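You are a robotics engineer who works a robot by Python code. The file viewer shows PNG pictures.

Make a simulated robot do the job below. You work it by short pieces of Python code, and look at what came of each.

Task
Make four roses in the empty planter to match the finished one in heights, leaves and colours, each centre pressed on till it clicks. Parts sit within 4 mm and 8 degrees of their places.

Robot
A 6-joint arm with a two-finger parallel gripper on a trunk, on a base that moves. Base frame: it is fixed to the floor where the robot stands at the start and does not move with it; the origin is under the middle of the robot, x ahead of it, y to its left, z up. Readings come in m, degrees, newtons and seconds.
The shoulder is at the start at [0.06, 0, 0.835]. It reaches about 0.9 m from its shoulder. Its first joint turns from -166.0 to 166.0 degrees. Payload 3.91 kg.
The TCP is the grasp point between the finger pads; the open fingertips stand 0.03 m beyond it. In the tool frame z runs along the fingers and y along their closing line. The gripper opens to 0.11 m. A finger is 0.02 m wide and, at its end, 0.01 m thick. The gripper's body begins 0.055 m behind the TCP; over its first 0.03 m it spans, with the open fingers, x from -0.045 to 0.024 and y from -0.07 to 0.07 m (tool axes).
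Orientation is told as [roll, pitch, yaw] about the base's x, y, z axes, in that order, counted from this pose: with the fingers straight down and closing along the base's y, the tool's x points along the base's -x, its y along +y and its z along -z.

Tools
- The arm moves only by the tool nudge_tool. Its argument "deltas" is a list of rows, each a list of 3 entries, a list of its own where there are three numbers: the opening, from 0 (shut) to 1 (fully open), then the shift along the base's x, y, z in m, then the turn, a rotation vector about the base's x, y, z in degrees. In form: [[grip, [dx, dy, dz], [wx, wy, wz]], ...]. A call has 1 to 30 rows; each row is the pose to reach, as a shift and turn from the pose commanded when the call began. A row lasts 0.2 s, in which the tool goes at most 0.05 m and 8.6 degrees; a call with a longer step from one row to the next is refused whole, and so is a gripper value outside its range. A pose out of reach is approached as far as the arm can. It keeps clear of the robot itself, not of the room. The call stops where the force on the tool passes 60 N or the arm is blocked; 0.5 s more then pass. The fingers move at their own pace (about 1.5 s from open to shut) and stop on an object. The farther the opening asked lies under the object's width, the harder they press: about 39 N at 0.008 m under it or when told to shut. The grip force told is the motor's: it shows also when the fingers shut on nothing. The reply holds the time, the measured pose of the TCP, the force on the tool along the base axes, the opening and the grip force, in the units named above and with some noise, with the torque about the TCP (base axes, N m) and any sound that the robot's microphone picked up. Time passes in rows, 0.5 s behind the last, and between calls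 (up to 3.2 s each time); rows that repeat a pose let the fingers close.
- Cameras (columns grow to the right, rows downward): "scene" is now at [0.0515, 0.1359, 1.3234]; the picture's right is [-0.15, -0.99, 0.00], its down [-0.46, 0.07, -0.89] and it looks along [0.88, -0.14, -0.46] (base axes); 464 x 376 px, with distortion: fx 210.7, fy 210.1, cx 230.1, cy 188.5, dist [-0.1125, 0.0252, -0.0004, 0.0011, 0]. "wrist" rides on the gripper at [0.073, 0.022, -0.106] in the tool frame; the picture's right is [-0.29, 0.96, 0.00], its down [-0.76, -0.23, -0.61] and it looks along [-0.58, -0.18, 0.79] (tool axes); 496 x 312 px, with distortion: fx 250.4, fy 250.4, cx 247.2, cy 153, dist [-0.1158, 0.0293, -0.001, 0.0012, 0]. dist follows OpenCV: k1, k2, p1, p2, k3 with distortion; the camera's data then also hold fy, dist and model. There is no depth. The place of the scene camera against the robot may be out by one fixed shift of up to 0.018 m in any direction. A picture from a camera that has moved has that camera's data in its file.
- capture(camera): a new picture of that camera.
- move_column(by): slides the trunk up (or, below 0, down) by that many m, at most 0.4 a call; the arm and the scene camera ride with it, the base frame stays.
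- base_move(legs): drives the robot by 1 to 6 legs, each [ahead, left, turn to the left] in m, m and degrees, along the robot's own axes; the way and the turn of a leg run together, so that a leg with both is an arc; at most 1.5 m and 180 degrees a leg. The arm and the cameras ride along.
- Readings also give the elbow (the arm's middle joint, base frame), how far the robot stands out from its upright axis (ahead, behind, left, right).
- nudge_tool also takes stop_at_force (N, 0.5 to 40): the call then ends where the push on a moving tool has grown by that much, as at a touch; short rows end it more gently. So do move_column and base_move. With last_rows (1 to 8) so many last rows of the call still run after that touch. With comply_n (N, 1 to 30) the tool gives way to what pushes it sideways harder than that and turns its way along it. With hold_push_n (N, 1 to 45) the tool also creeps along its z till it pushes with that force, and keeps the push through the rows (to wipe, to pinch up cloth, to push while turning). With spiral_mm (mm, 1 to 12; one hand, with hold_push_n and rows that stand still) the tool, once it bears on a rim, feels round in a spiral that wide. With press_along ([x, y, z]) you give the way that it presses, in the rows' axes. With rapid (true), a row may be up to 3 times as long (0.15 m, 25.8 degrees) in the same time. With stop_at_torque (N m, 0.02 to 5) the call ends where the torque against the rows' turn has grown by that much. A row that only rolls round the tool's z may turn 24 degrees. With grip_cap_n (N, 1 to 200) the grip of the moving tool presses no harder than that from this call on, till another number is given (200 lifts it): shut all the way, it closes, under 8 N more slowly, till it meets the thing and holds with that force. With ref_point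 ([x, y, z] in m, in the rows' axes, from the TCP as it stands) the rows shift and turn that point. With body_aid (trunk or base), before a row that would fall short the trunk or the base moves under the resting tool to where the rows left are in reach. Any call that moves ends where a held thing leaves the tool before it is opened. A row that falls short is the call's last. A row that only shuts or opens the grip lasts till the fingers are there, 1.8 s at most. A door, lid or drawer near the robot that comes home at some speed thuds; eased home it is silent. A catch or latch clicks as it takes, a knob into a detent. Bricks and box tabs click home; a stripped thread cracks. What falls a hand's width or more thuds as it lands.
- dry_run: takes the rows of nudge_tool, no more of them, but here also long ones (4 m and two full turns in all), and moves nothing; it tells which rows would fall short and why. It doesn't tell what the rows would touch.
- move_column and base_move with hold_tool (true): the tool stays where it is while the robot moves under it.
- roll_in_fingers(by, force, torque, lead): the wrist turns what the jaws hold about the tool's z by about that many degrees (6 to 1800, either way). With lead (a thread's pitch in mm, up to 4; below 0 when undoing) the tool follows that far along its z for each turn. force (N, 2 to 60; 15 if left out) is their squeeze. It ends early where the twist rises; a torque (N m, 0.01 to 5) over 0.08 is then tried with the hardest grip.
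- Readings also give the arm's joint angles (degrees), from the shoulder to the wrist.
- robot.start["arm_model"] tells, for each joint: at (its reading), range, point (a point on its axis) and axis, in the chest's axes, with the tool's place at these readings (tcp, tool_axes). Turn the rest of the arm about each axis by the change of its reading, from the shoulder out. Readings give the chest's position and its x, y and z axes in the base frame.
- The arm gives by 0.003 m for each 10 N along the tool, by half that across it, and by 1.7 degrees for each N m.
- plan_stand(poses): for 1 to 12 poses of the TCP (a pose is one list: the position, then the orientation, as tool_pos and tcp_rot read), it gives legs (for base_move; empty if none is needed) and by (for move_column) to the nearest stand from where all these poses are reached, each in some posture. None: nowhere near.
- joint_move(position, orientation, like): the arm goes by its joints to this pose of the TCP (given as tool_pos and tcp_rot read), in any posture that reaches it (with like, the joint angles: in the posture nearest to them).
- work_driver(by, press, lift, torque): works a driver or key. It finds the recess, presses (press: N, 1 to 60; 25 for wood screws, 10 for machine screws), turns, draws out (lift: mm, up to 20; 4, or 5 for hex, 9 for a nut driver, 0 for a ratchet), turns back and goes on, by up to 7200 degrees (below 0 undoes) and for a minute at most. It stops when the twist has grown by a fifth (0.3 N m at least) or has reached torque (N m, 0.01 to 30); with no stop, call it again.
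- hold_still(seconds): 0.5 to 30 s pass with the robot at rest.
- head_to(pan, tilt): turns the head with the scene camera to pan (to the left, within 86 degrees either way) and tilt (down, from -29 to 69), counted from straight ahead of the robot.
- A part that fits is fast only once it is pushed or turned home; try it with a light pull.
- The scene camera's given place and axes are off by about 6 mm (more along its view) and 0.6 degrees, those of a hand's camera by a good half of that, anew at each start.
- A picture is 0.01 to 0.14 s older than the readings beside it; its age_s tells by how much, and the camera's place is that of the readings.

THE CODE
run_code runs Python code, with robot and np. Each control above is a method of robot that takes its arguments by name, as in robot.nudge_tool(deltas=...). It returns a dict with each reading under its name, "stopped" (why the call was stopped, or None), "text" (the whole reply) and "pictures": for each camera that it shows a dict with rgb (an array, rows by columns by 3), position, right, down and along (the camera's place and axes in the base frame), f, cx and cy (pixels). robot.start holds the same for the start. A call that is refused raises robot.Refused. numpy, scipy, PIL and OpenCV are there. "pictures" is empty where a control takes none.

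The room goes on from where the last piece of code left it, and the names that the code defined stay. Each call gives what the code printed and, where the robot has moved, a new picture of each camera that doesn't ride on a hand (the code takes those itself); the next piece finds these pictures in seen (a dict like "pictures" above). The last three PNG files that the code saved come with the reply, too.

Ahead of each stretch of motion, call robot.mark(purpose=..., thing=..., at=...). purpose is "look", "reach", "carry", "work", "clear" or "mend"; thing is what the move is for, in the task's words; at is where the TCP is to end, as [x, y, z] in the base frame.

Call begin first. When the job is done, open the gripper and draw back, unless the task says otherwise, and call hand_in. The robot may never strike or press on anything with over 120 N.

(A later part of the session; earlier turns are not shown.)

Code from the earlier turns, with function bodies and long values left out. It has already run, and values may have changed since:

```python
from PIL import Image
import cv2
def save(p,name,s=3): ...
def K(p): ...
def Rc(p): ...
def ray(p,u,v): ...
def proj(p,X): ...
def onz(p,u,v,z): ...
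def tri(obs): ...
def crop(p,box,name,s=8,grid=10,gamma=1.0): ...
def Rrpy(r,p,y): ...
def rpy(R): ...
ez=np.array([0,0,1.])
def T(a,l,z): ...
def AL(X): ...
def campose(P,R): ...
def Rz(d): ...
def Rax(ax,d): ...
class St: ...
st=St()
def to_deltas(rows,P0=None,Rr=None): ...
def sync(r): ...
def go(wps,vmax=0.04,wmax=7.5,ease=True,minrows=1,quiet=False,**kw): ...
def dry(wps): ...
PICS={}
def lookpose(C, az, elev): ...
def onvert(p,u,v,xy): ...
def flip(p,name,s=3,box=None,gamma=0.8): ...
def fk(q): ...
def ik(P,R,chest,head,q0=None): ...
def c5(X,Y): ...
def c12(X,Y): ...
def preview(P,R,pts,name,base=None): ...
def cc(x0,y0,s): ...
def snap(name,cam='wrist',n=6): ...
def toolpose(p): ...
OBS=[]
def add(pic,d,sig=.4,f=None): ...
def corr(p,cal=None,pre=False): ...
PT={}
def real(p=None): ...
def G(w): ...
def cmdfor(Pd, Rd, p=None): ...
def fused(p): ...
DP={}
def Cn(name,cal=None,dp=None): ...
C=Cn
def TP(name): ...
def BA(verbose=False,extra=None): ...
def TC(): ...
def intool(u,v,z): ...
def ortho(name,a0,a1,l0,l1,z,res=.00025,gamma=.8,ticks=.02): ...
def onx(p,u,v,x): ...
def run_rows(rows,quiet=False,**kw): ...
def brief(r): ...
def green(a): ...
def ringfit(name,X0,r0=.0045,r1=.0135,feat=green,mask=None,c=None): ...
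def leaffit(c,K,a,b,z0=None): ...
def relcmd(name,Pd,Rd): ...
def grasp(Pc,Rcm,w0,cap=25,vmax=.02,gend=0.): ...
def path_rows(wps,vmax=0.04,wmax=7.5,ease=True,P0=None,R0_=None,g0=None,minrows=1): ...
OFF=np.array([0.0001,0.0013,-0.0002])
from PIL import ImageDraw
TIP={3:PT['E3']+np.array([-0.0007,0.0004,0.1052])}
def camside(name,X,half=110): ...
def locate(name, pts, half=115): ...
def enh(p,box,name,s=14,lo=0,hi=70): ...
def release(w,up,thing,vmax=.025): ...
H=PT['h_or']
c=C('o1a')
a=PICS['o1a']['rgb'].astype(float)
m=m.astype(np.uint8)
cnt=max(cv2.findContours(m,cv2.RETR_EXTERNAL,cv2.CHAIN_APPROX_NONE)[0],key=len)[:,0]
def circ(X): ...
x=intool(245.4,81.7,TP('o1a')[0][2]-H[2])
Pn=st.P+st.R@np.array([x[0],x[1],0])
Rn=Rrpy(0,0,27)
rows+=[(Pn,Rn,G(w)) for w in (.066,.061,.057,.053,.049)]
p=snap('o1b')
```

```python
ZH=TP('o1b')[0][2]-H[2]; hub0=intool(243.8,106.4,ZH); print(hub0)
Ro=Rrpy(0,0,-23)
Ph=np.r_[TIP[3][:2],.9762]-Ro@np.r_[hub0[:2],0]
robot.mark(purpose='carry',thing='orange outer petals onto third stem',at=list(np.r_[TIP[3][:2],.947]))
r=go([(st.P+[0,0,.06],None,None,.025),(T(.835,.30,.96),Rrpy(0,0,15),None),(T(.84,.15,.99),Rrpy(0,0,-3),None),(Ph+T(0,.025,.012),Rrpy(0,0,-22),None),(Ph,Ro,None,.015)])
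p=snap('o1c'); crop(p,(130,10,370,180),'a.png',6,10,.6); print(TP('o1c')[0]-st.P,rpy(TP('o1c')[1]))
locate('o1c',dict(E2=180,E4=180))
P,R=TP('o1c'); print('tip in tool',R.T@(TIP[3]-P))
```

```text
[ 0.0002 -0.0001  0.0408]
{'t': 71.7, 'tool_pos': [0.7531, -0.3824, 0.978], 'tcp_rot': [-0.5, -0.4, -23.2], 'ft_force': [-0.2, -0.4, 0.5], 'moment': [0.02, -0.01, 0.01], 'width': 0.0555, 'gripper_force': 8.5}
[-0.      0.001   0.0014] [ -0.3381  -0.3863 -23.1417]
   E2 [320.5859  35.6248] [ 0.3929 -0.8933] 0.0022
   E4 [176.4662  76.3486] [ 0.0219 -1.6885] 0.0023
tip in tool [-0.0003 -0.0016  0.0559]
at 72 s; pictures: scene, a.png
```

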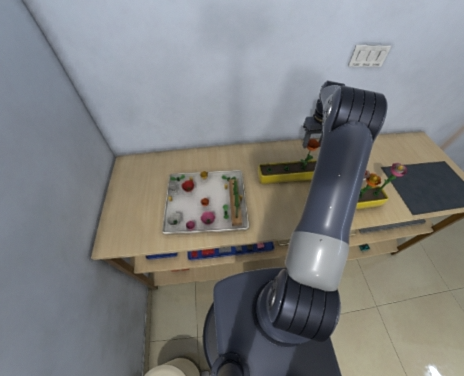

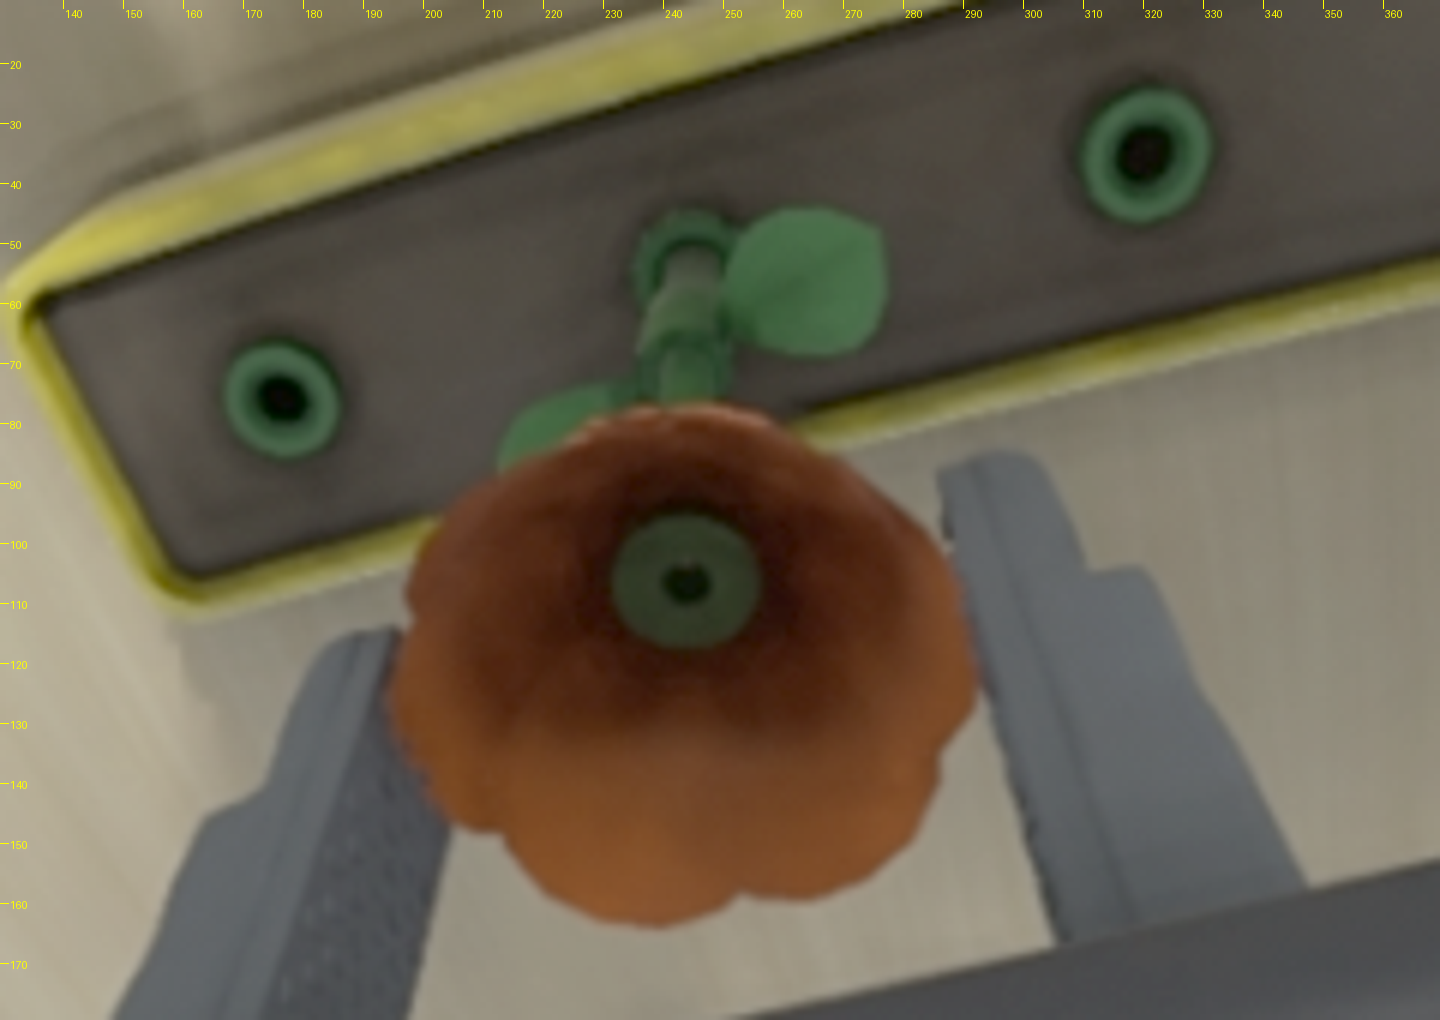

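```python
def shift(dx,dy,R=None):
    d=(st.R if R is None else R)@np.array([dx,dy,0]); d[2]=0; return d
def check(name,pts,tip,hub):
    p=snap(name); locate(name,pts); P,R=TP(name); t=R.T@(tip-P); print('tip in tool',t*1000,'off',(t-hub)[:2]*1000,rpy(R),'real-cmd',(P-st.P)*1000); return t
Pn=st.P+shift(-.0005,-.0014)-[0,0,.003]
r=go([(Pn,None,None)],vmax=.004,ease=False)
t=check('o1d',dict(E2=180,E4=180),TIP[3],hub0)
```

```text
{'t': 72.3, 'tool_pos': [0.7542, -0.3838, 0.9744], 'tcp_rot': [-0.4, -0.4, -23.3], 'ft_force': [0.2, -0.5, -1.0], 'moment': [0.03, 0.04, -0.01], 'width': 0.0555, 'gripper_force': 7.8}
   E2 [322.376   34.4308] [ 0.7061 -0.1017] 0.0037
   E4 [176.8253  75.6752] [ 0.4311 -0.1235] 0.0029
tip in tool [ 0.8484  0.2579 53.2897] off [0.666  0.3467] [ -0.1795  -0.4507 -23.2252] real-cmd [0.2428 1.2208 1.0927]
at 72 s; pictures: scene
```

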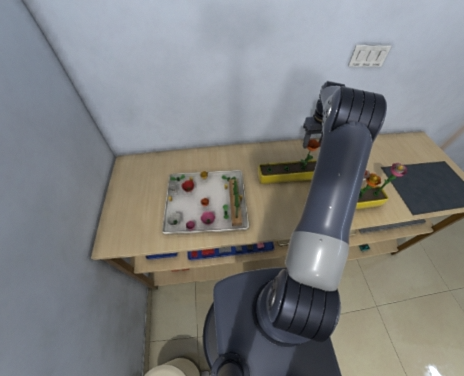

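```python
Pn=st.P+shift(.0004,.0002)
r=go([(Pn-[0,0,.0005],None,None,.001),(Pn-[0,0,.009],None,None,.002),(np.r_[Pn[:2],.942],None,None,.004)],ease=False,stop_at_force=2.5)
t=check('o1e',dict(E2=180,E4=180),TIP[3],hub0); crop(PICS['o1e'],(180,50,310,170),'a.png',8,5,.6)
```

```text
{'t': 73.5, 'tool_pos': [0.7534, -0.3826, 0.9716], 'tcp_rot': [-0.2, -0.3, -23.2], 'ft_force': [-0.3, 0.2, 0.0], 'moment': [-0.04, -0.01, -0.02], 'width': 0.0555, 'gripper_force': 7.6}
   ["stopped in row 4: the force on the tool changed by as much as was asked; the commanded pose now lies on the row's line, as far along as the tool got"]
   E2 [322.9213  36.398 ] [0.3565 0.6315] 0.0022
   E4 [176.354   77.6416] [0.149  0.4006] 0.0031
tip in tool [-0.3316 -0.2407 50.4998] off [-0.514  -0.1519] [ -0.2431  -0.425  -23.1434] real-cmd [-0.2962  1.8291 -0.1081]
at 74 s; pictures: scene, a.png
```

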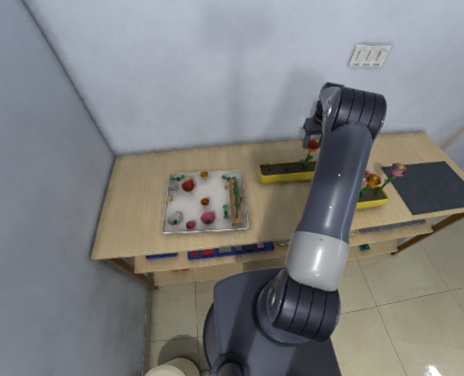

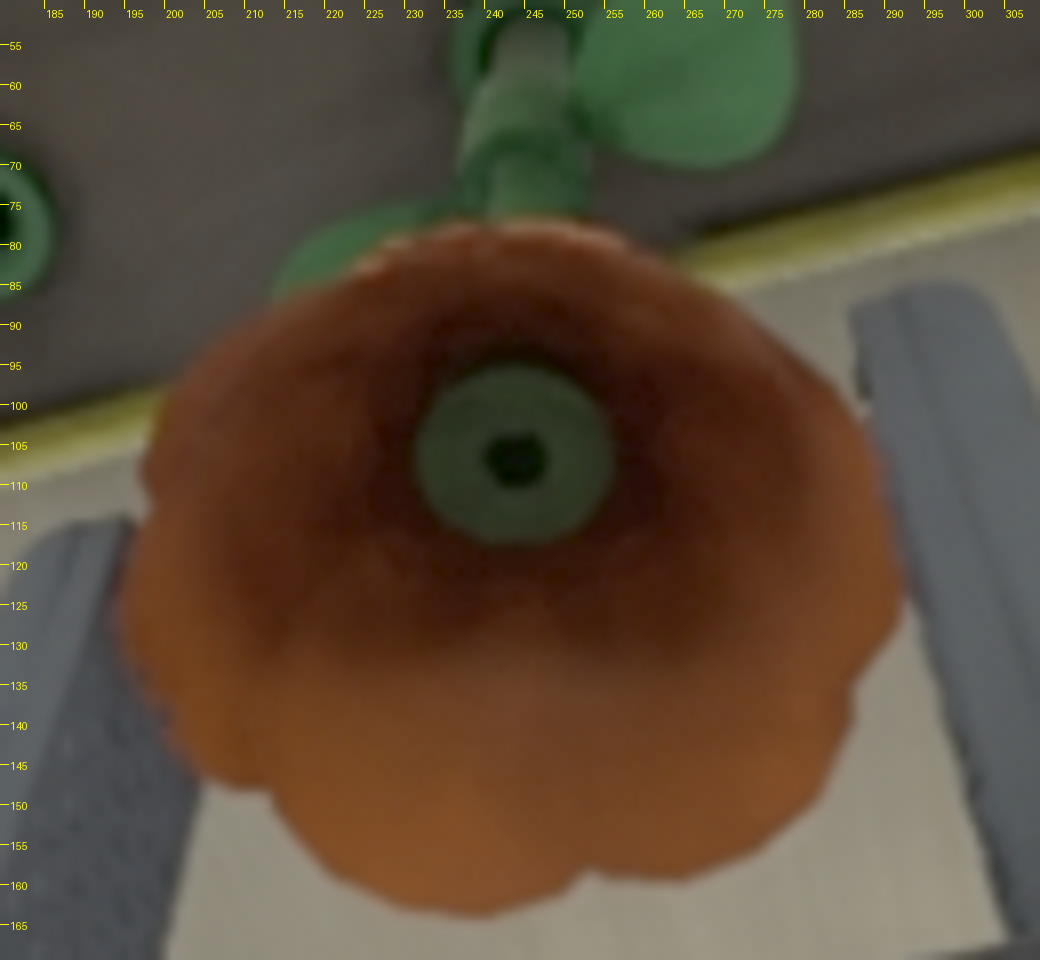

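```python
def overlay(name,pts,box,s=14,lo=0,hi=110,out=None,col='red'):
    im=enh(PICS[name],box,None,s,lo,hi); d=ImageDraw.Draw(im)
    for u,v in np.atleast_2d(proj(C(name),pts)):
        X=(u-box[0]+.5)*s;Y=(v-box[1]+.5)*s; d.ellipse([X-1.5,Y-1.5,X+1.5,Y+1.5],fill=col)
    if out: im.save(out)
    return im
def stempts(name,E,tip,L=.1052):
    c=C(name); v=tip-c['position']; n=np.cross(v,ez); n/=np.linalg.norm(n); out=[]
    ax=lambda h:E+(tip-E)*(h/L)
    for h in np.arange(L-.056,L-.026,.003): out+=[ax(h)+n*.0035,ax(h)-n*.0035]
    for h in np.arange(L-.026,L+.0001,.0026): out+=[ax(h)+n*.002,ax(h)-n*.002]
    th=np.linspace(0,2*np.pi,24,endpoint=False); ci=np.c_[np.cos(th),np.sin(th),0*th]
    return np.array(out+list(E+.0106*ci)+list(ax(L)+.002*ci[::2])+list(ax(L-.026)+.0035*ci[::2]))
ims=[overlay(k,stempts(k,PT['E3'],TIP[3]),(228,40,262,115),12) for k in ('r3a','r3b','o1e')]
im=Image.new('RGB',(408*3,900)); [im.paste(x,(408*i,0)) for i,x in enumerate(ims)]; im.save('a.png')
```

```text
at 74 s; pictures: a.png
```

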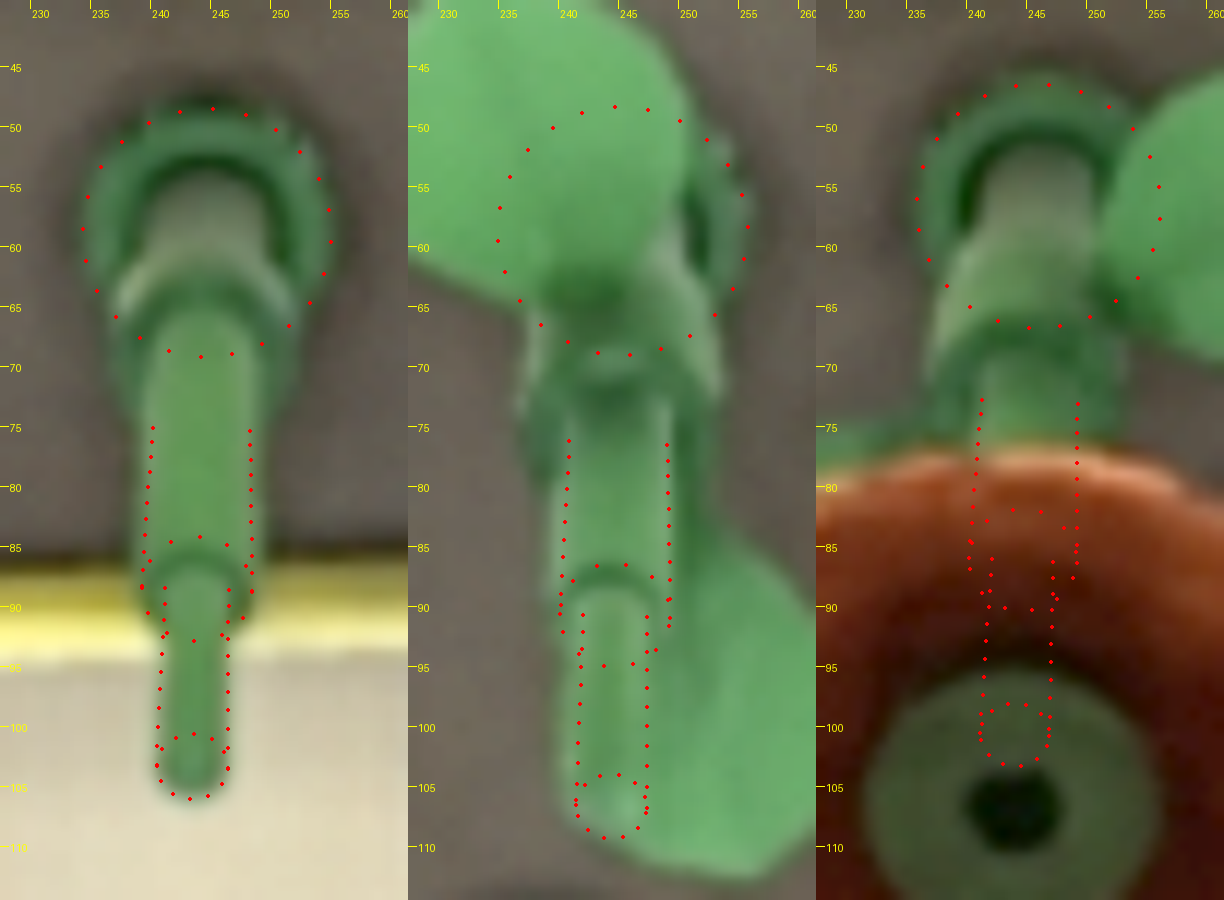

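```python
Pn=st.P+shift(-.0001,0)
r=go([(Pn-[0,0,.005],None,None,.001),(np.r_[Pn[:2],.942],None,None,.004)],ease=False,stop_at_force=5)
t=check('o1f',dict(E2=180,E4=180),TIP[3],hub0); crop(PICS['o1f'],(180,50,310,170),'a.png',8,5,.6)
```

```text
{'t': 76.7, 'tool_pos': [0.7536, -0.3838, 0.946], 'tcp_rot': [-0.3, -0.5, -23.3], 'ft_force': [0.2, 0.1, -0.1], 'moment': [0.0, -0.02, 0.01], 'width': 0.0555, 'gripper_force': 8.3}
   ["stopped in row 12: the force on the tool changed by as much as was asked; the commanded pose now lies on the row's line, as far along as the tool got"]
   E2 [329.8153  41.8373] [ 0.1177 -0.218 ] 0.0038
   E4 [170.1403  86.1528] [-0.1952 -0.6657] 0.004
tip in tool [ 0.3922 -0.2396 24.8049] off [ 0.2099 -0.1508] [ -0.3084  -0.3879 -23.1714] real-cmd [ 0.4352  1.4271 -0.1973]
at 77 s; pictures: scene, a.png
```

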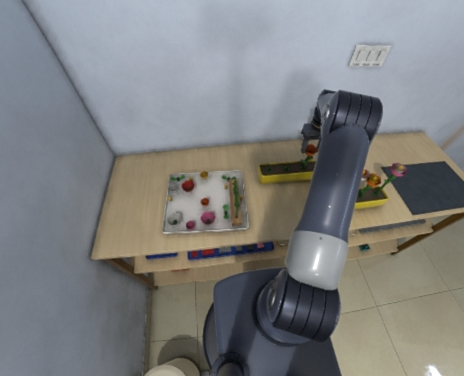

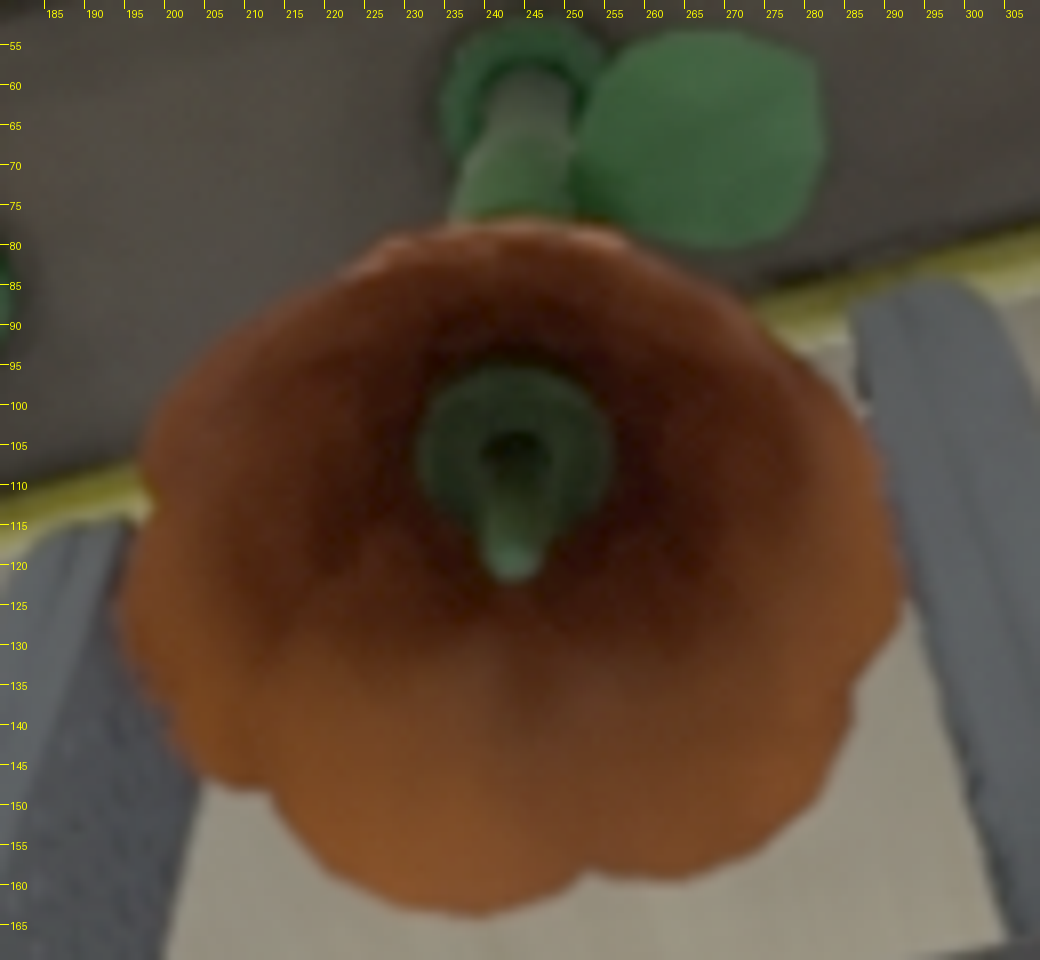

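```python
print(intool(243.5,119,.0248))
r=release(.074,.04,'orange outer petals')
p=snap('r3c'); locate('r3c',dict(E2=180,E4=180))
im1=overlay('r3c',stempts('r3c',PT['E3'],TIP[3])[-44:-12],(200,45,290,135),8,0,130)
im1.save('a.png')
ims=[crop(PICS['l1a'],(85,0,155,70),None,7,5,.6),crop(PICS['l1b'],(30,15,120,100),None,6,5,.6),crop(PICS['o1a'],(305,0,375,45),None,7,5,.6)]
im=Image.new('RGB',(1530,520)); im.paste(ims[0],(0,0)); im.paste(ims[1],(495,0)); im.paste(ims[2],(1040,0)); im.save('b.png')
```

```text
[-0.0003 -0.0001  0.0248]
{'t': 78.4, 'tool_pos': [0.7532, -0.3835, 0.9857], 'tcp_rot': [-0.3, -0.3, -23.2], 'ft_force': [0.5, 0.0, 1.1], 'moment': [-0.03, 0.01, 0.02], 'width': 0.0736, 'gripper_force': 0.1}
   E2 [319.6938  33.4326] [ 0.8734 -0.2952] 0.0031
   E4 [179.4091  73.2246] [ 0.8605 -0.226 ] 0.0043
at 78 s; pictures: scene, a.png, b.png
```

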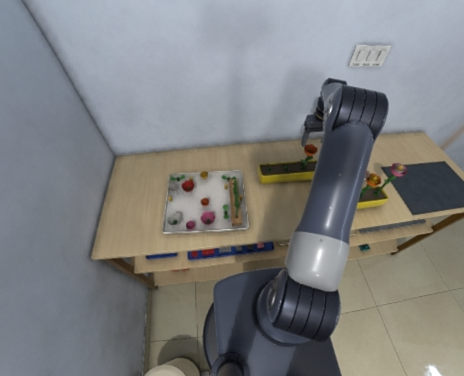

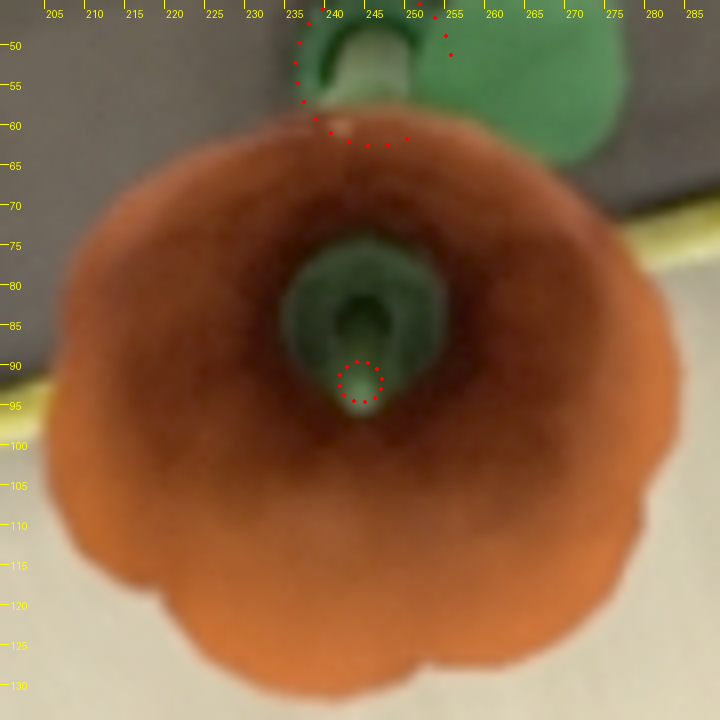

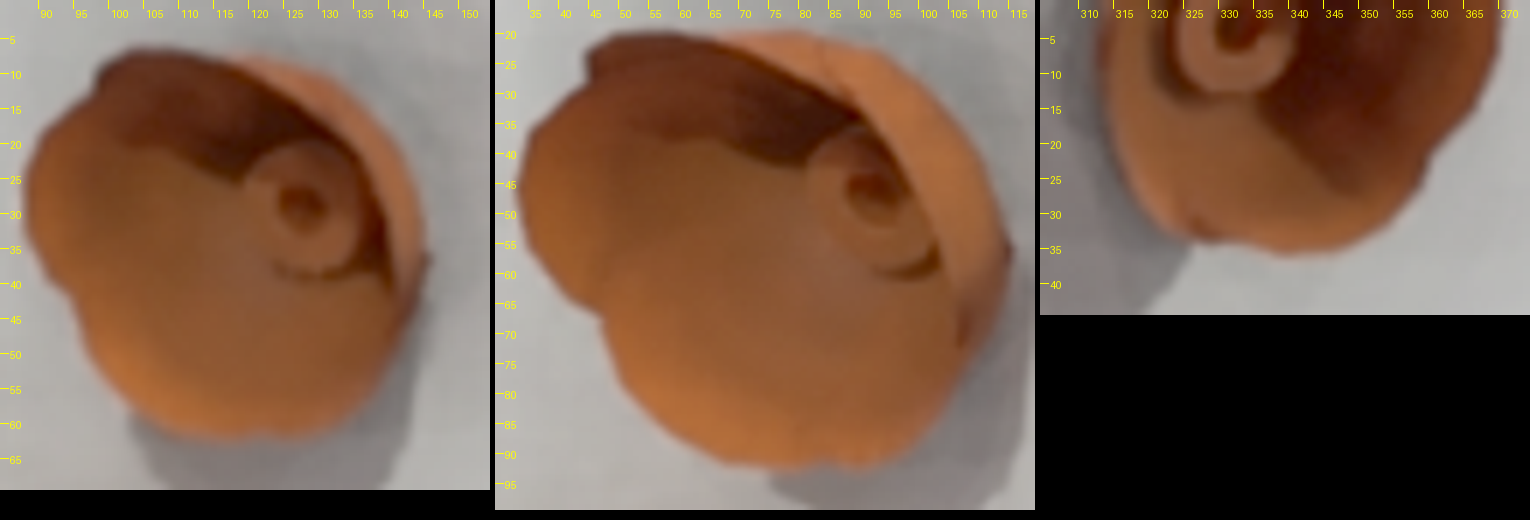

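```python
add('l1a',dict(h_io=(127.7,29.3)),.4); add('l1b',dict(h_io=(92.8,46.8),h_wh=(368.8,11.3)),.4); add('o1a',dict(h_io=(332.8,3.7)),.4); add('l1a',dict(h_wh=(333.6,9.4)),.4)
BA()
for n in ('h_io','h_wh','h_or'): print(n,AL(PT[n]),[(o[0],(proj(C(o[0]),PT[n])-o[2:4]).round(1).tolist()) for o in OBS if o[1]==n])
for k,uvs in dict(l1a=[(98.3,12.5),(95,41.5),(145.5,36)],l1b=[(45,28),(47,67),(115,56)],o1a=[(326,34),(360.5,21)]).items():
    for uv in uvs:
        out=[]
        for z in (.784,.788,.792):
            d=onz(C(k),*uv,z)-PT['h_io']; out.append((np.degrees(np.arctan2(d[1],d[0])).round(0),np.hypot(*d[:2]).round(4)))
        print(k,uv,np.array(out).ravel())
print('pin',onz(C('r3c'),244.5,93.6,.921)-PT['E3'],onz(C('r3c'),244.5,93.6,.922)-PT['E3'],'hub',onz(C('r3c'),244.9,84.3,.9055)-PT['E3'])
ims=[ortho(k,.84,.90,.38,.44,.790,.00012,ticks=.01) for k in ('o1a','g3a','mC')]
im=Image.new('RGB',(1515,500)); [im.paste(x,(505*i,0)) for i,x in enumerate(ims)]; im.save('a.png')
ims=[ortho('mA',.625,.695,-.115,-.045,.9315,.00012,ticks=.01),ortho('mA',.625,.695,-.195,-.125,.9815,.00012,ticks=.01)]
im=Image.new('RGB',(1180,590)); [im.paste(x,(590*i,0)) for i,x in enumerate(ims)]; im.save('b.png')
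```

```text
rms 0.468 w [ 0.1083 -0.3453  0.0106] [ 4.2473  2.0342 -2.3601] sd [0.1074 0.0808 0.081 ] [0.2797 0.4613 0.6973] fing [-0.188   0.8574 -0.0073]
h_io [0.7287 0.413  0.771 ] [('l1a', [-0.0, -0.1]), ('l1b', [0.0, 0.1]), ('o1a', [0.0, -0.0])]
h_wh [0.6585 0.5391 0.7688] [('l1b', [0.0, -0.1]), ('l1a', [-0.0, 0.2])]
h_or [0.8091 0.3902 0.7727] [('g3d', [-0.1, 0.0]), ('l1a', [-0.0, -0.1]), ('g3c', [0.0, 0.1]), ('o1a', [0.0, -0.0])]
l1a (98.3, 12.5) [-140.        0.0175 -147.        0.0166 -154.        0.0159]
l1a (95, 41.5) [-76.       0.02   -77.       0.0174 -79.       0.0149]
l1a (145.5, 36) [82.      0.0174 85.      0.0189 88.      0.0204]
l1b (45, 28) [-136.        0.0184 -145.        0.0168 -156.        0.0156]
l1b (47, 67) [-76.       0.0218 -77.       0.0181 -78.       0.0145]
l1b (115, 56) [83.      0.0184 87.      0.0205 89.      0.0227]
o1a (326, 34) [-10.       0.0186 -14.       0.0182 -19.       0.0179]
o1a (360.5, 21) [70.      0.0189 69.      0.0172 68.      0.0154]
pin [ 0.     -0.0002  0.1051] [-0.0003  0.0001  0.1061] hub [-0.0007  0.0004  0.0896]
at 78 s; pictures: a.png, b.png
```

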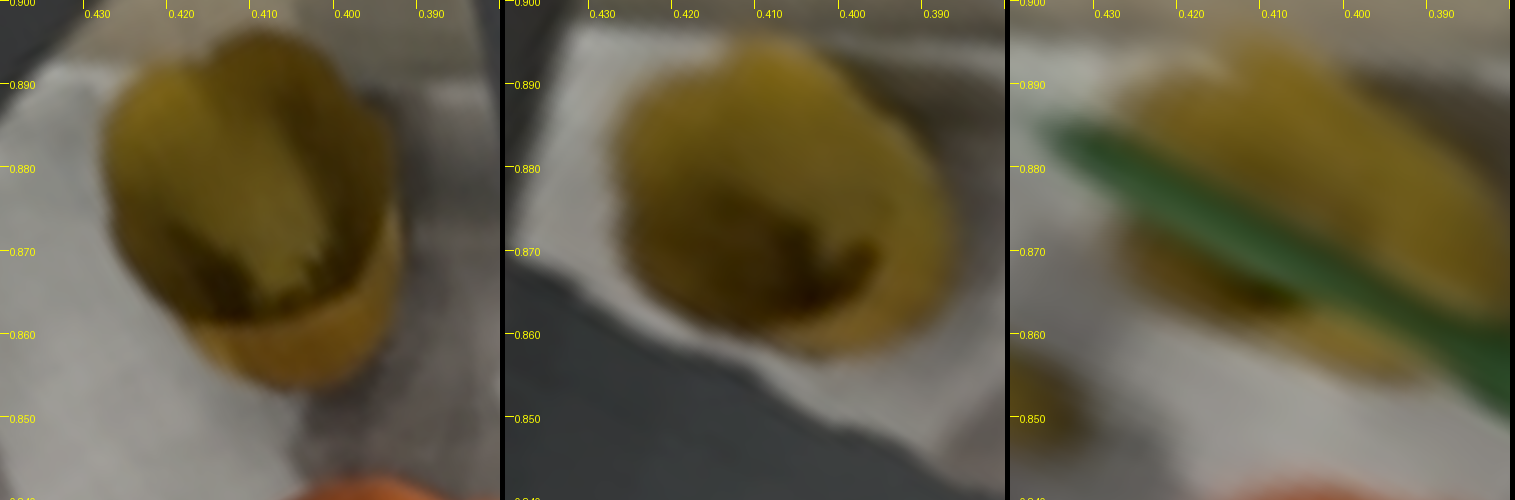

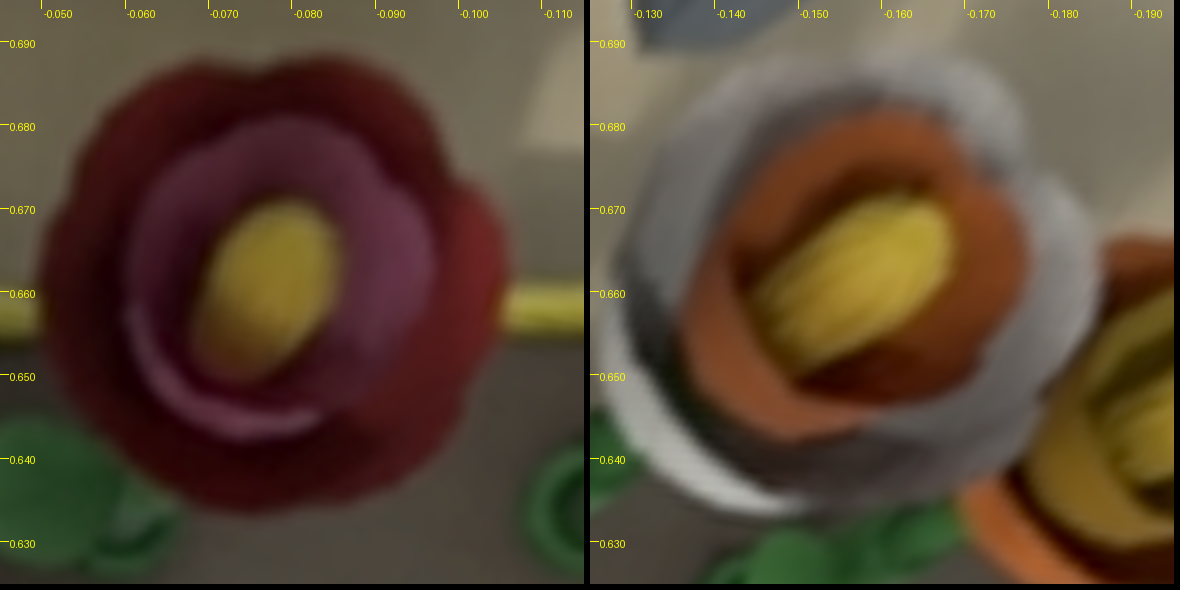

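```python
TIP[3]=PT['E3']+np.array([-0.0002,0.0001,0.1056])
H=T(.8775,.4095,.771)
robot.mark(purpose='reach',thing='yellow inner petals',at=list(np.r_[H[:2],.813]))
r=go([(T(.85,.10,.99),Rrpy(0,0,-22),G(.05)),(T(.87,.33,.95),Rrpy(0,0,-21),None),(np.r_[H[:2],.89]-OFF,None,None),(np.r_[H[:2],.85]-OFF,None,None,.025)])
p=snap('i1a'); crop(p,(0,0,496,312),'c.png',3,20,.8); crop(p,(200,50,290,140),'a.png',11,5,.6); print(TP('i1a')[0]-st.P,proj(C('i1a'),H))
```

```text
{'t': 82.6, 'tool_pos': [0.9686, 0.0191, 0.8502], 'tcp_rot': [0.0, -0.3, -21.0], 'ft_force': [-0.6, 0.4, -0.4], 'moment': [0.01, 0.0, 0.01], 'width': 0.0492, 'gripper_force': 0.0}
[ 0.0004  0.0027 -0.0004] [242.9664  84.8651]
at 83 s; pictures: scene, c.png, a.png
```

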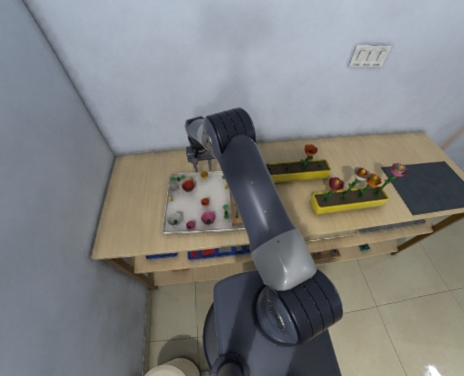

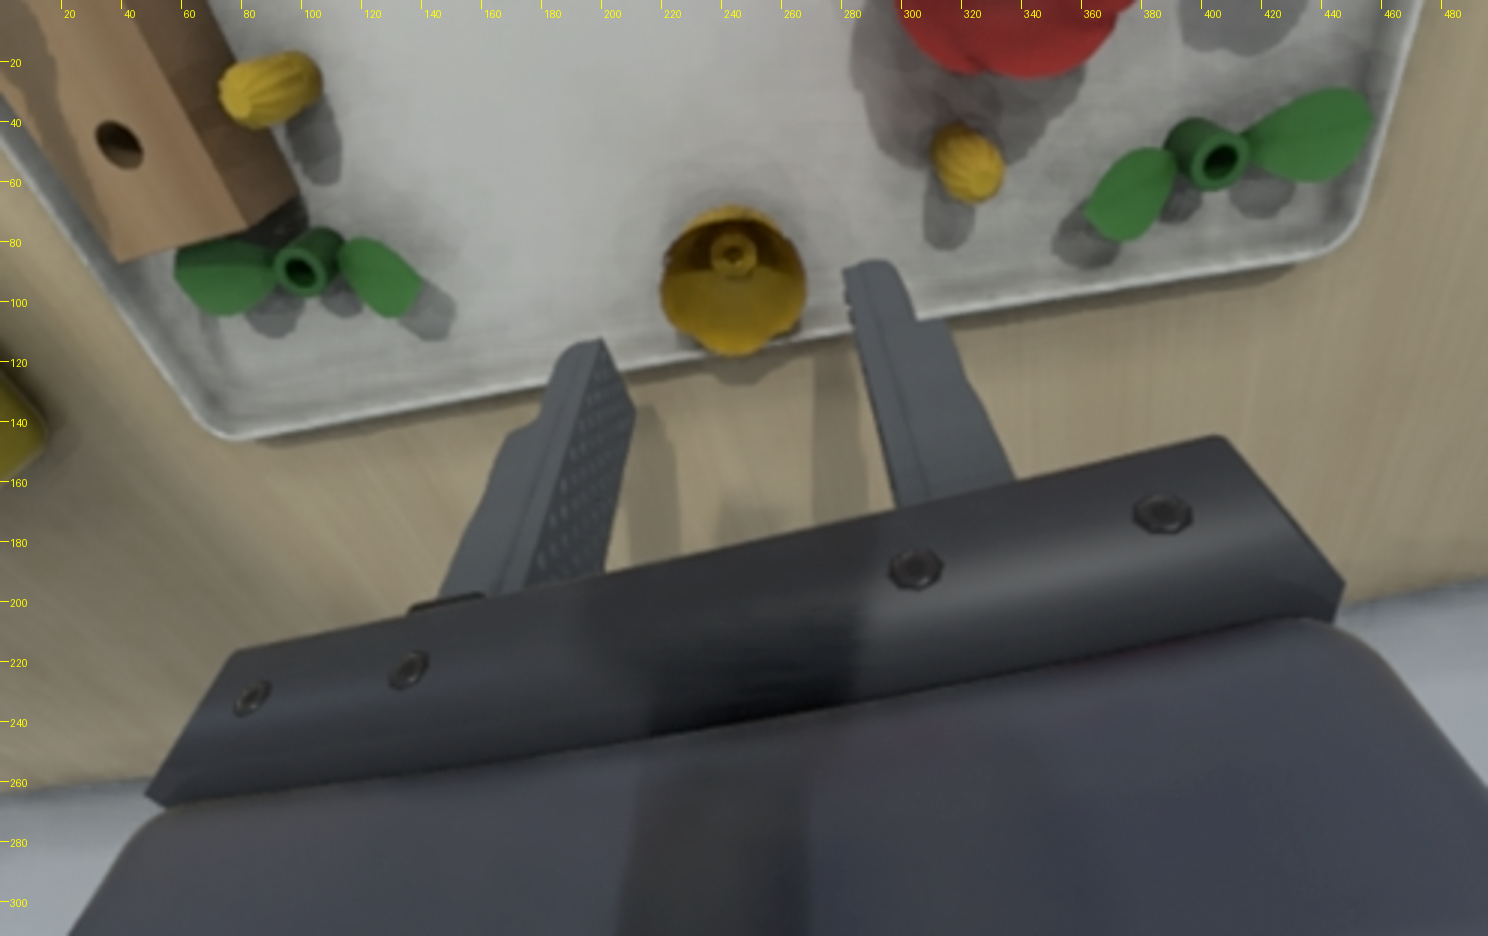

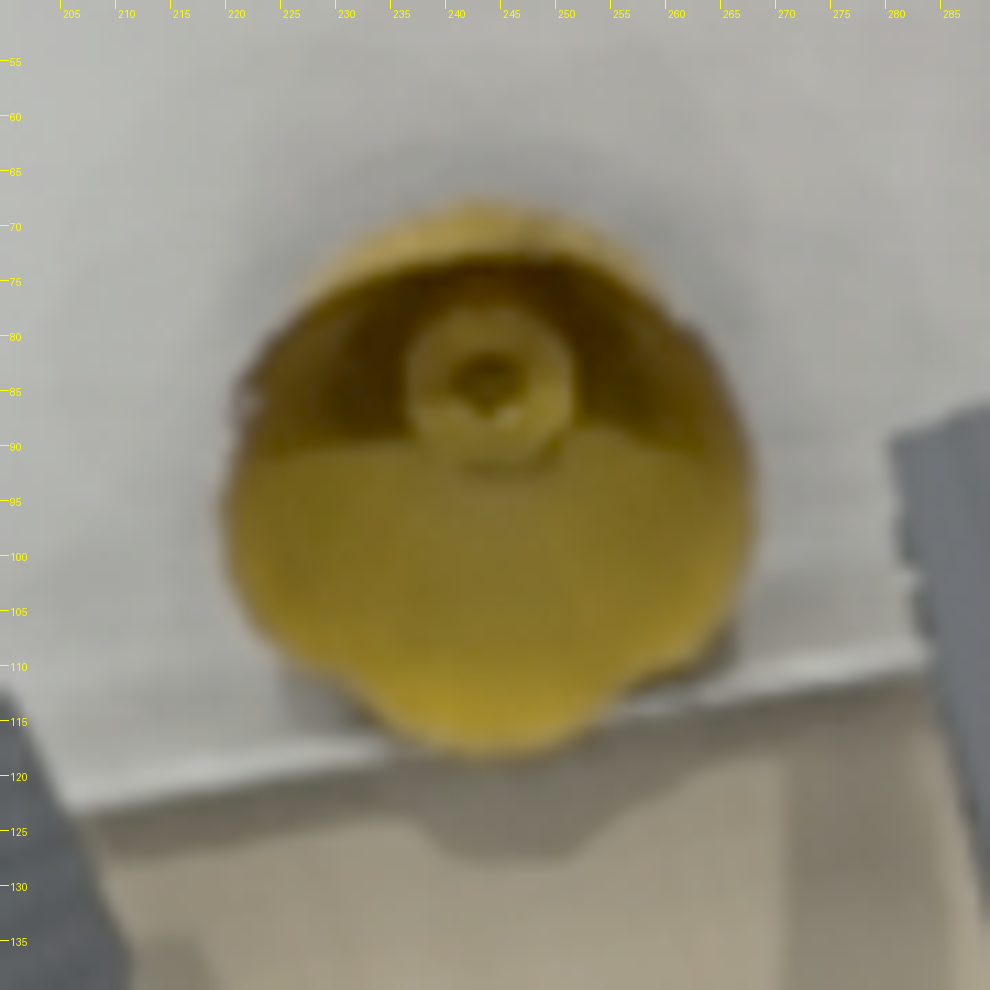

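```python
add('i1a',dict(k_lfFR=(99.6,89.6),k_lfFL=(406.2,52.5)),.4)
BA()
H=onz(C('i1a'),244.0,84.5,.771); print(AL(H),TP('i1a')[0]-st.P,AL(PT['k_lfFL']))
Pn=np.r_[H[:2],.8115]-np.array([.0003,.0017,0])
rows=path_rows([(Pn,None,None)],vmax=.014)
rows+=[(Pn,st.R,G(w)) for w in (.044,.039,.035,.031,.027)]
r=run_rows(rows,grip_cap_n=6)
p=snap('i1b'); crop(p,(185,60,305,170),'a.png',9,5,.6); print(TP('i1b')[0]-st.P)
```

```text
rms 0.47 w [ 0.1031 -0.3401 -0.0015] [ 4.228   2.0268 -2.3095] sd [0.1063 0.0792 0.0799] [0.2769 0.4587 0.6879] fing [-0.1912  0.8403 -0.0304]
[0.8772 0.4099 0.771 ] [-0.      0.0025 -0.0002] [0.8775 0.5322 0.7764]
{'t': 85.4, 'tool_pos': [0.9682, 0.0173, 0.8124], 'tcp_rot': [-0.3, -0.1, -21.0], 'ft_force': [0.7, 0.1, 0.0], 'moment': [-0.01, 0.0, 0.01], 'width': 0.036, 'gripper_force': 3.8}
   ['mean force: [-0.11, 0.0, -0.07]']
[0.0005 0.0016 0.0004]
at 85 s; pictures: scene, a.png
```

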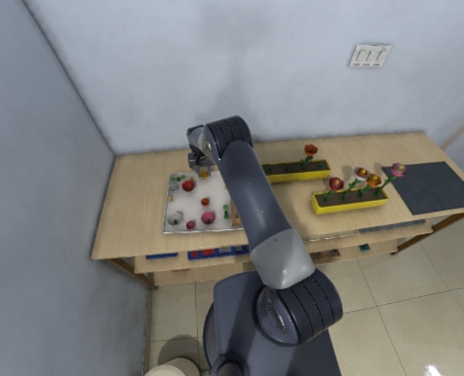

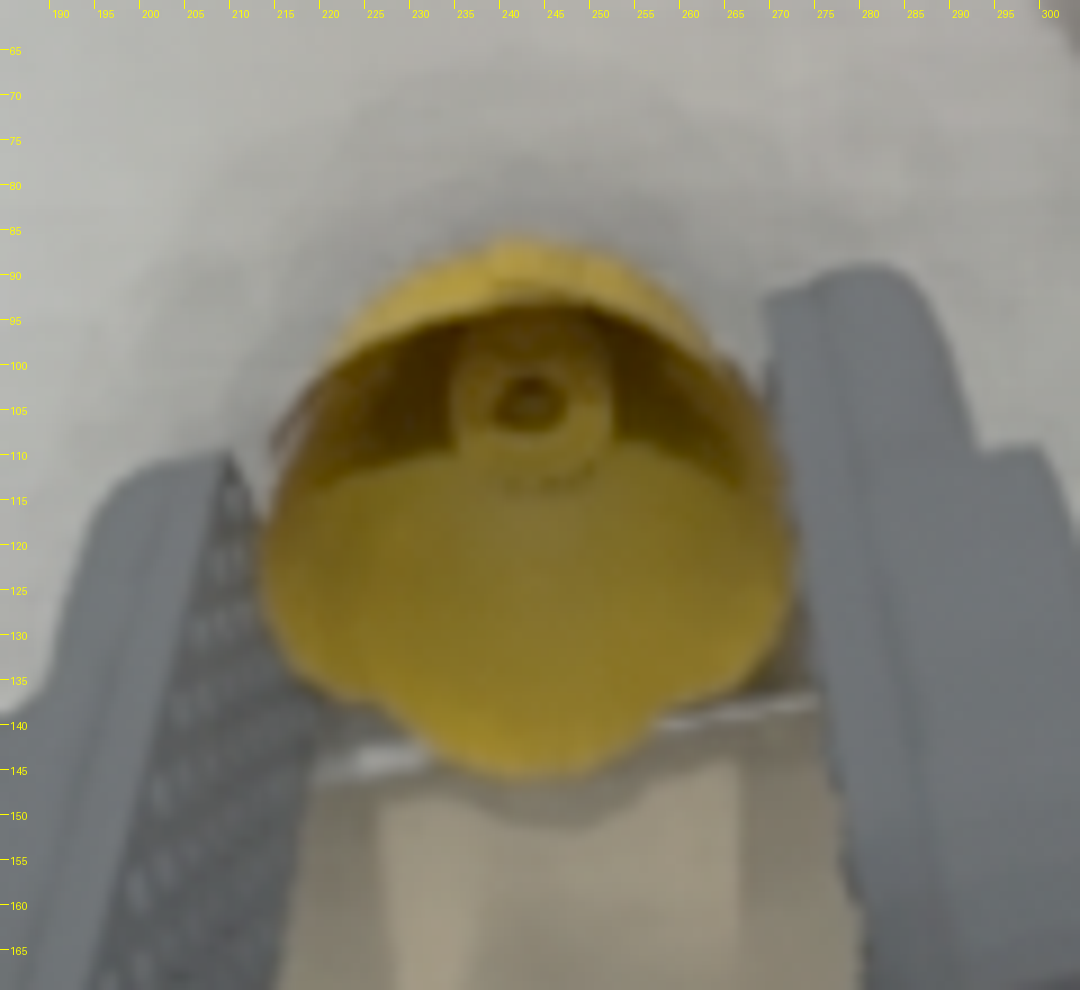

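```python
ZH=TP('i1b')[0][2]-.771; hub0=intool(243.5,104.6,ZH); print(hub0)
Ri=Rrpy(0,0,-15)
OFFP=np.array([.0001,.0010,.0008])
Ph=np.r_[TIP[3][:2],.9215+.0035+ZH+.009]-Ri@np.r_[hub0[:2],0]-OFFP
robot.mark(purpose='carry',thing='yellow inner petals onto third stem',at=list(np.r_[TIP[3][:2],.963]))
r=go([(st.P+[0,0,.05],None,G(.02),.025),(T(.865,.31,.955),Rrpy(0,0,-19),None),(T(.85,.14,1.0),Rrpy(0,0,-16),None),(Ph+T(0,.02,.022),Ri,None),(Ph,Ri,None,.012)])
t=check('i1c',dict(E2=180,E4=180),TIP[3],hub0); crop(PICS['i1c'],(185,40,305,170),'a.png',8,5,.6)
```

```text
[0.0014 0.0001 0.0409]
{'t': 90.1, 'tool_pos': [0.7552, -0.3844, 0.9733], 'tcp_rot': [-0.1, -0.1, -15.4], 'ft_force': [0.3, -0.3, 0.0], 'moment': [0.01, -0.01, 0.01], 'width': 0.036, 'gripper_force': 4.1}
   E2 [321.8038  44.8382] [ 0.2552 -0.3887] 0.0035
   E4 [171.662   66.2987] [ 0.1789 -0.4454] 0.0036
tip in tool [ 1.6432 -0.8899 51.7575] off [ 0.1946 -0.9801] [ -0.0519  -0.1468 -15.4004] real-cmd [ 0.4292  1.9641 -0.7904]
at 90 s; pictures: scene, a.png
```

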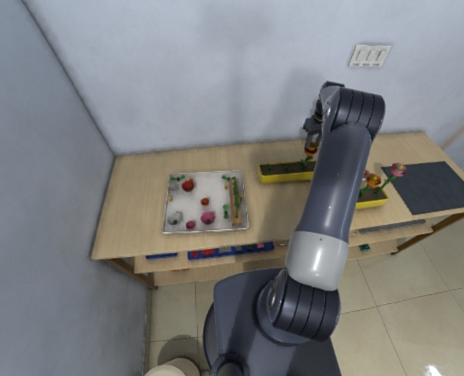

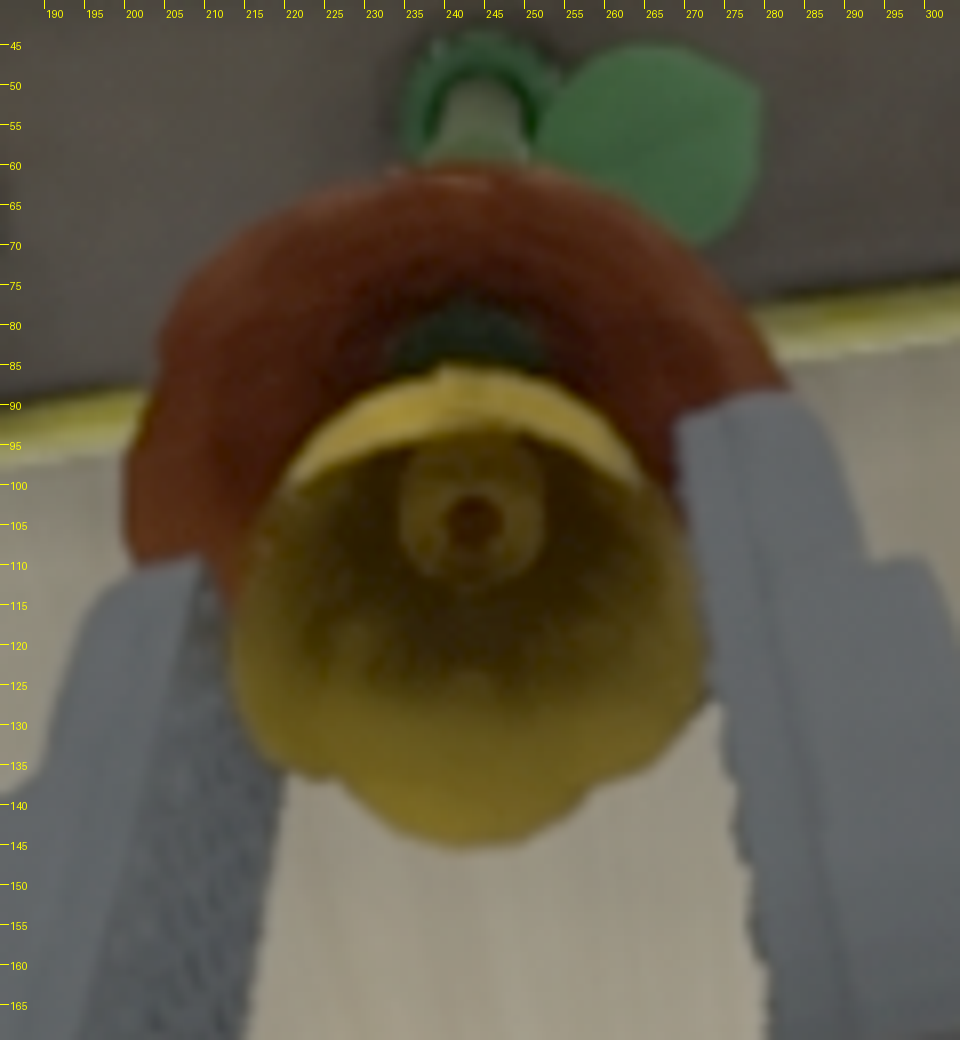

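```python
Pn=st.P+shift(.0001,-.0006)
r=go([(Pn,None,None,.0005),(Pn-[0,0,.006],None,None,.0012),(np.r_[Pn[:2],.9635],None,None,.002)],ease=False,stop_at_force=3)
t=check('i1d',dict(E2=180,E4=180),TIP[3],hub0); crop(PICS['i1d'],(185,40,305,170),'a.png',8,5,.5)
```

```text
{'t': 92.2, 'tool_pos': [0.7548, -0.3847, 0.9641], 'tcp_rot': [-0.1, -0.1, -15.4], 'ft_force': [0.2, -0.6, 0.1], 'moment': [-0.01, 0.01, -0.03], 'width': 0.036, 'gripper_force': 3.5}
   E2 [325.5183  47.7357] [0.7245 0.0077] 0.002
   E4 [170.3291  69.6925] [ 0.4373 -0.6934] 0.0027
tip in tool [ 1.1713  0.2686 41.8762] off [-0.2773  0.1783] [ -0.0177  -0.0178 -15.365 ] real-cmd [ 0.0251  1.4623 -0.1131]
at 92 s; pictures: scene, a.png
```

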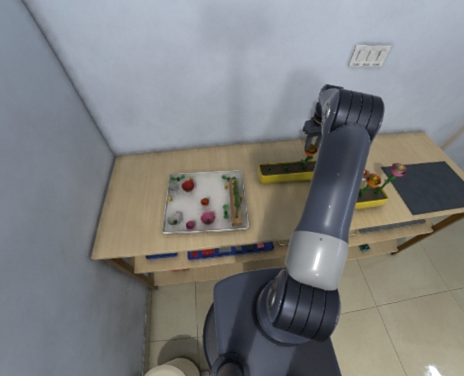

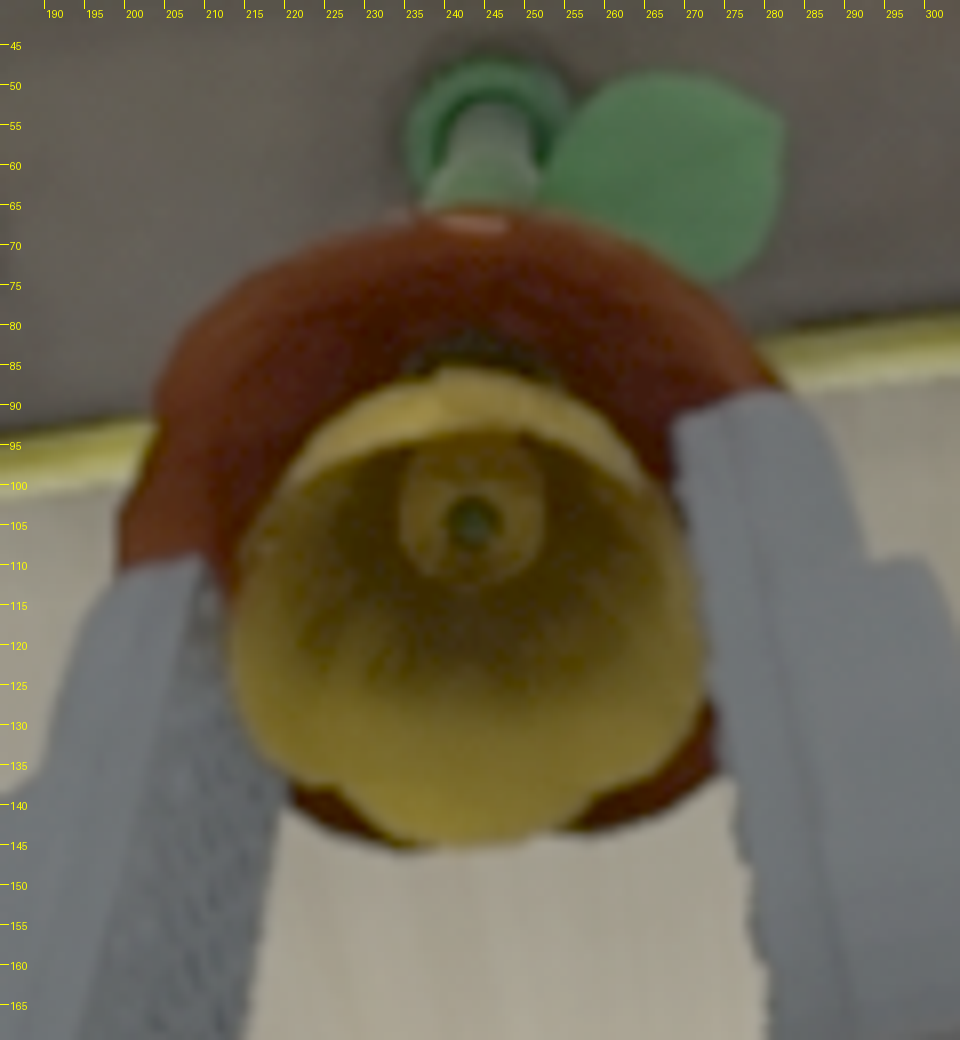

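```python
r=release(.046,.02,'yellow inner petals')
p=snap('r3d'); locate('r3d',dict(E2=180,E4=180))
overlay('r3d',stempts('r3d',PT['E3'],TIP[3])[-44:-12],(200,45,290,135),11,0,130,out='a.png')
ims=[crop(PICS['i1a'],(300,30,345,75),None,11,5,.7),crop(PICS['i1a'],(65,8,115,53),None,11,5,.7),crop(PICS['o1a'],(400,120,442,165),None,11,5,.7)]
im=Image.new('RGB',(1520,500)); im.paste(ims[0],(0,0)); im.paste(ims[1],(500,0)); im.paste(ims[2],(1055,0)); im.save('b.png')
```

```text
{'t': 93.4, 'tool_pos': [0.7546, -0.3865, 0.9846], 'tcp_rot': [-0.1, -0.1, -14.9], 'ft_force': [-0.3, -0.7, -0.3], 'moment': [0.01, 0.04, 0.02], 'width': 0.0462, 'gripper_force': 0.1}
   E2 [320.8096  43.4019] [ 0.7058 -0.7479] 0.0023
   E4 [175.063  62.838] [ 0.2774 -1.1008] 0.0026
at 93 s; pictures: scene, a.png, b.png
```

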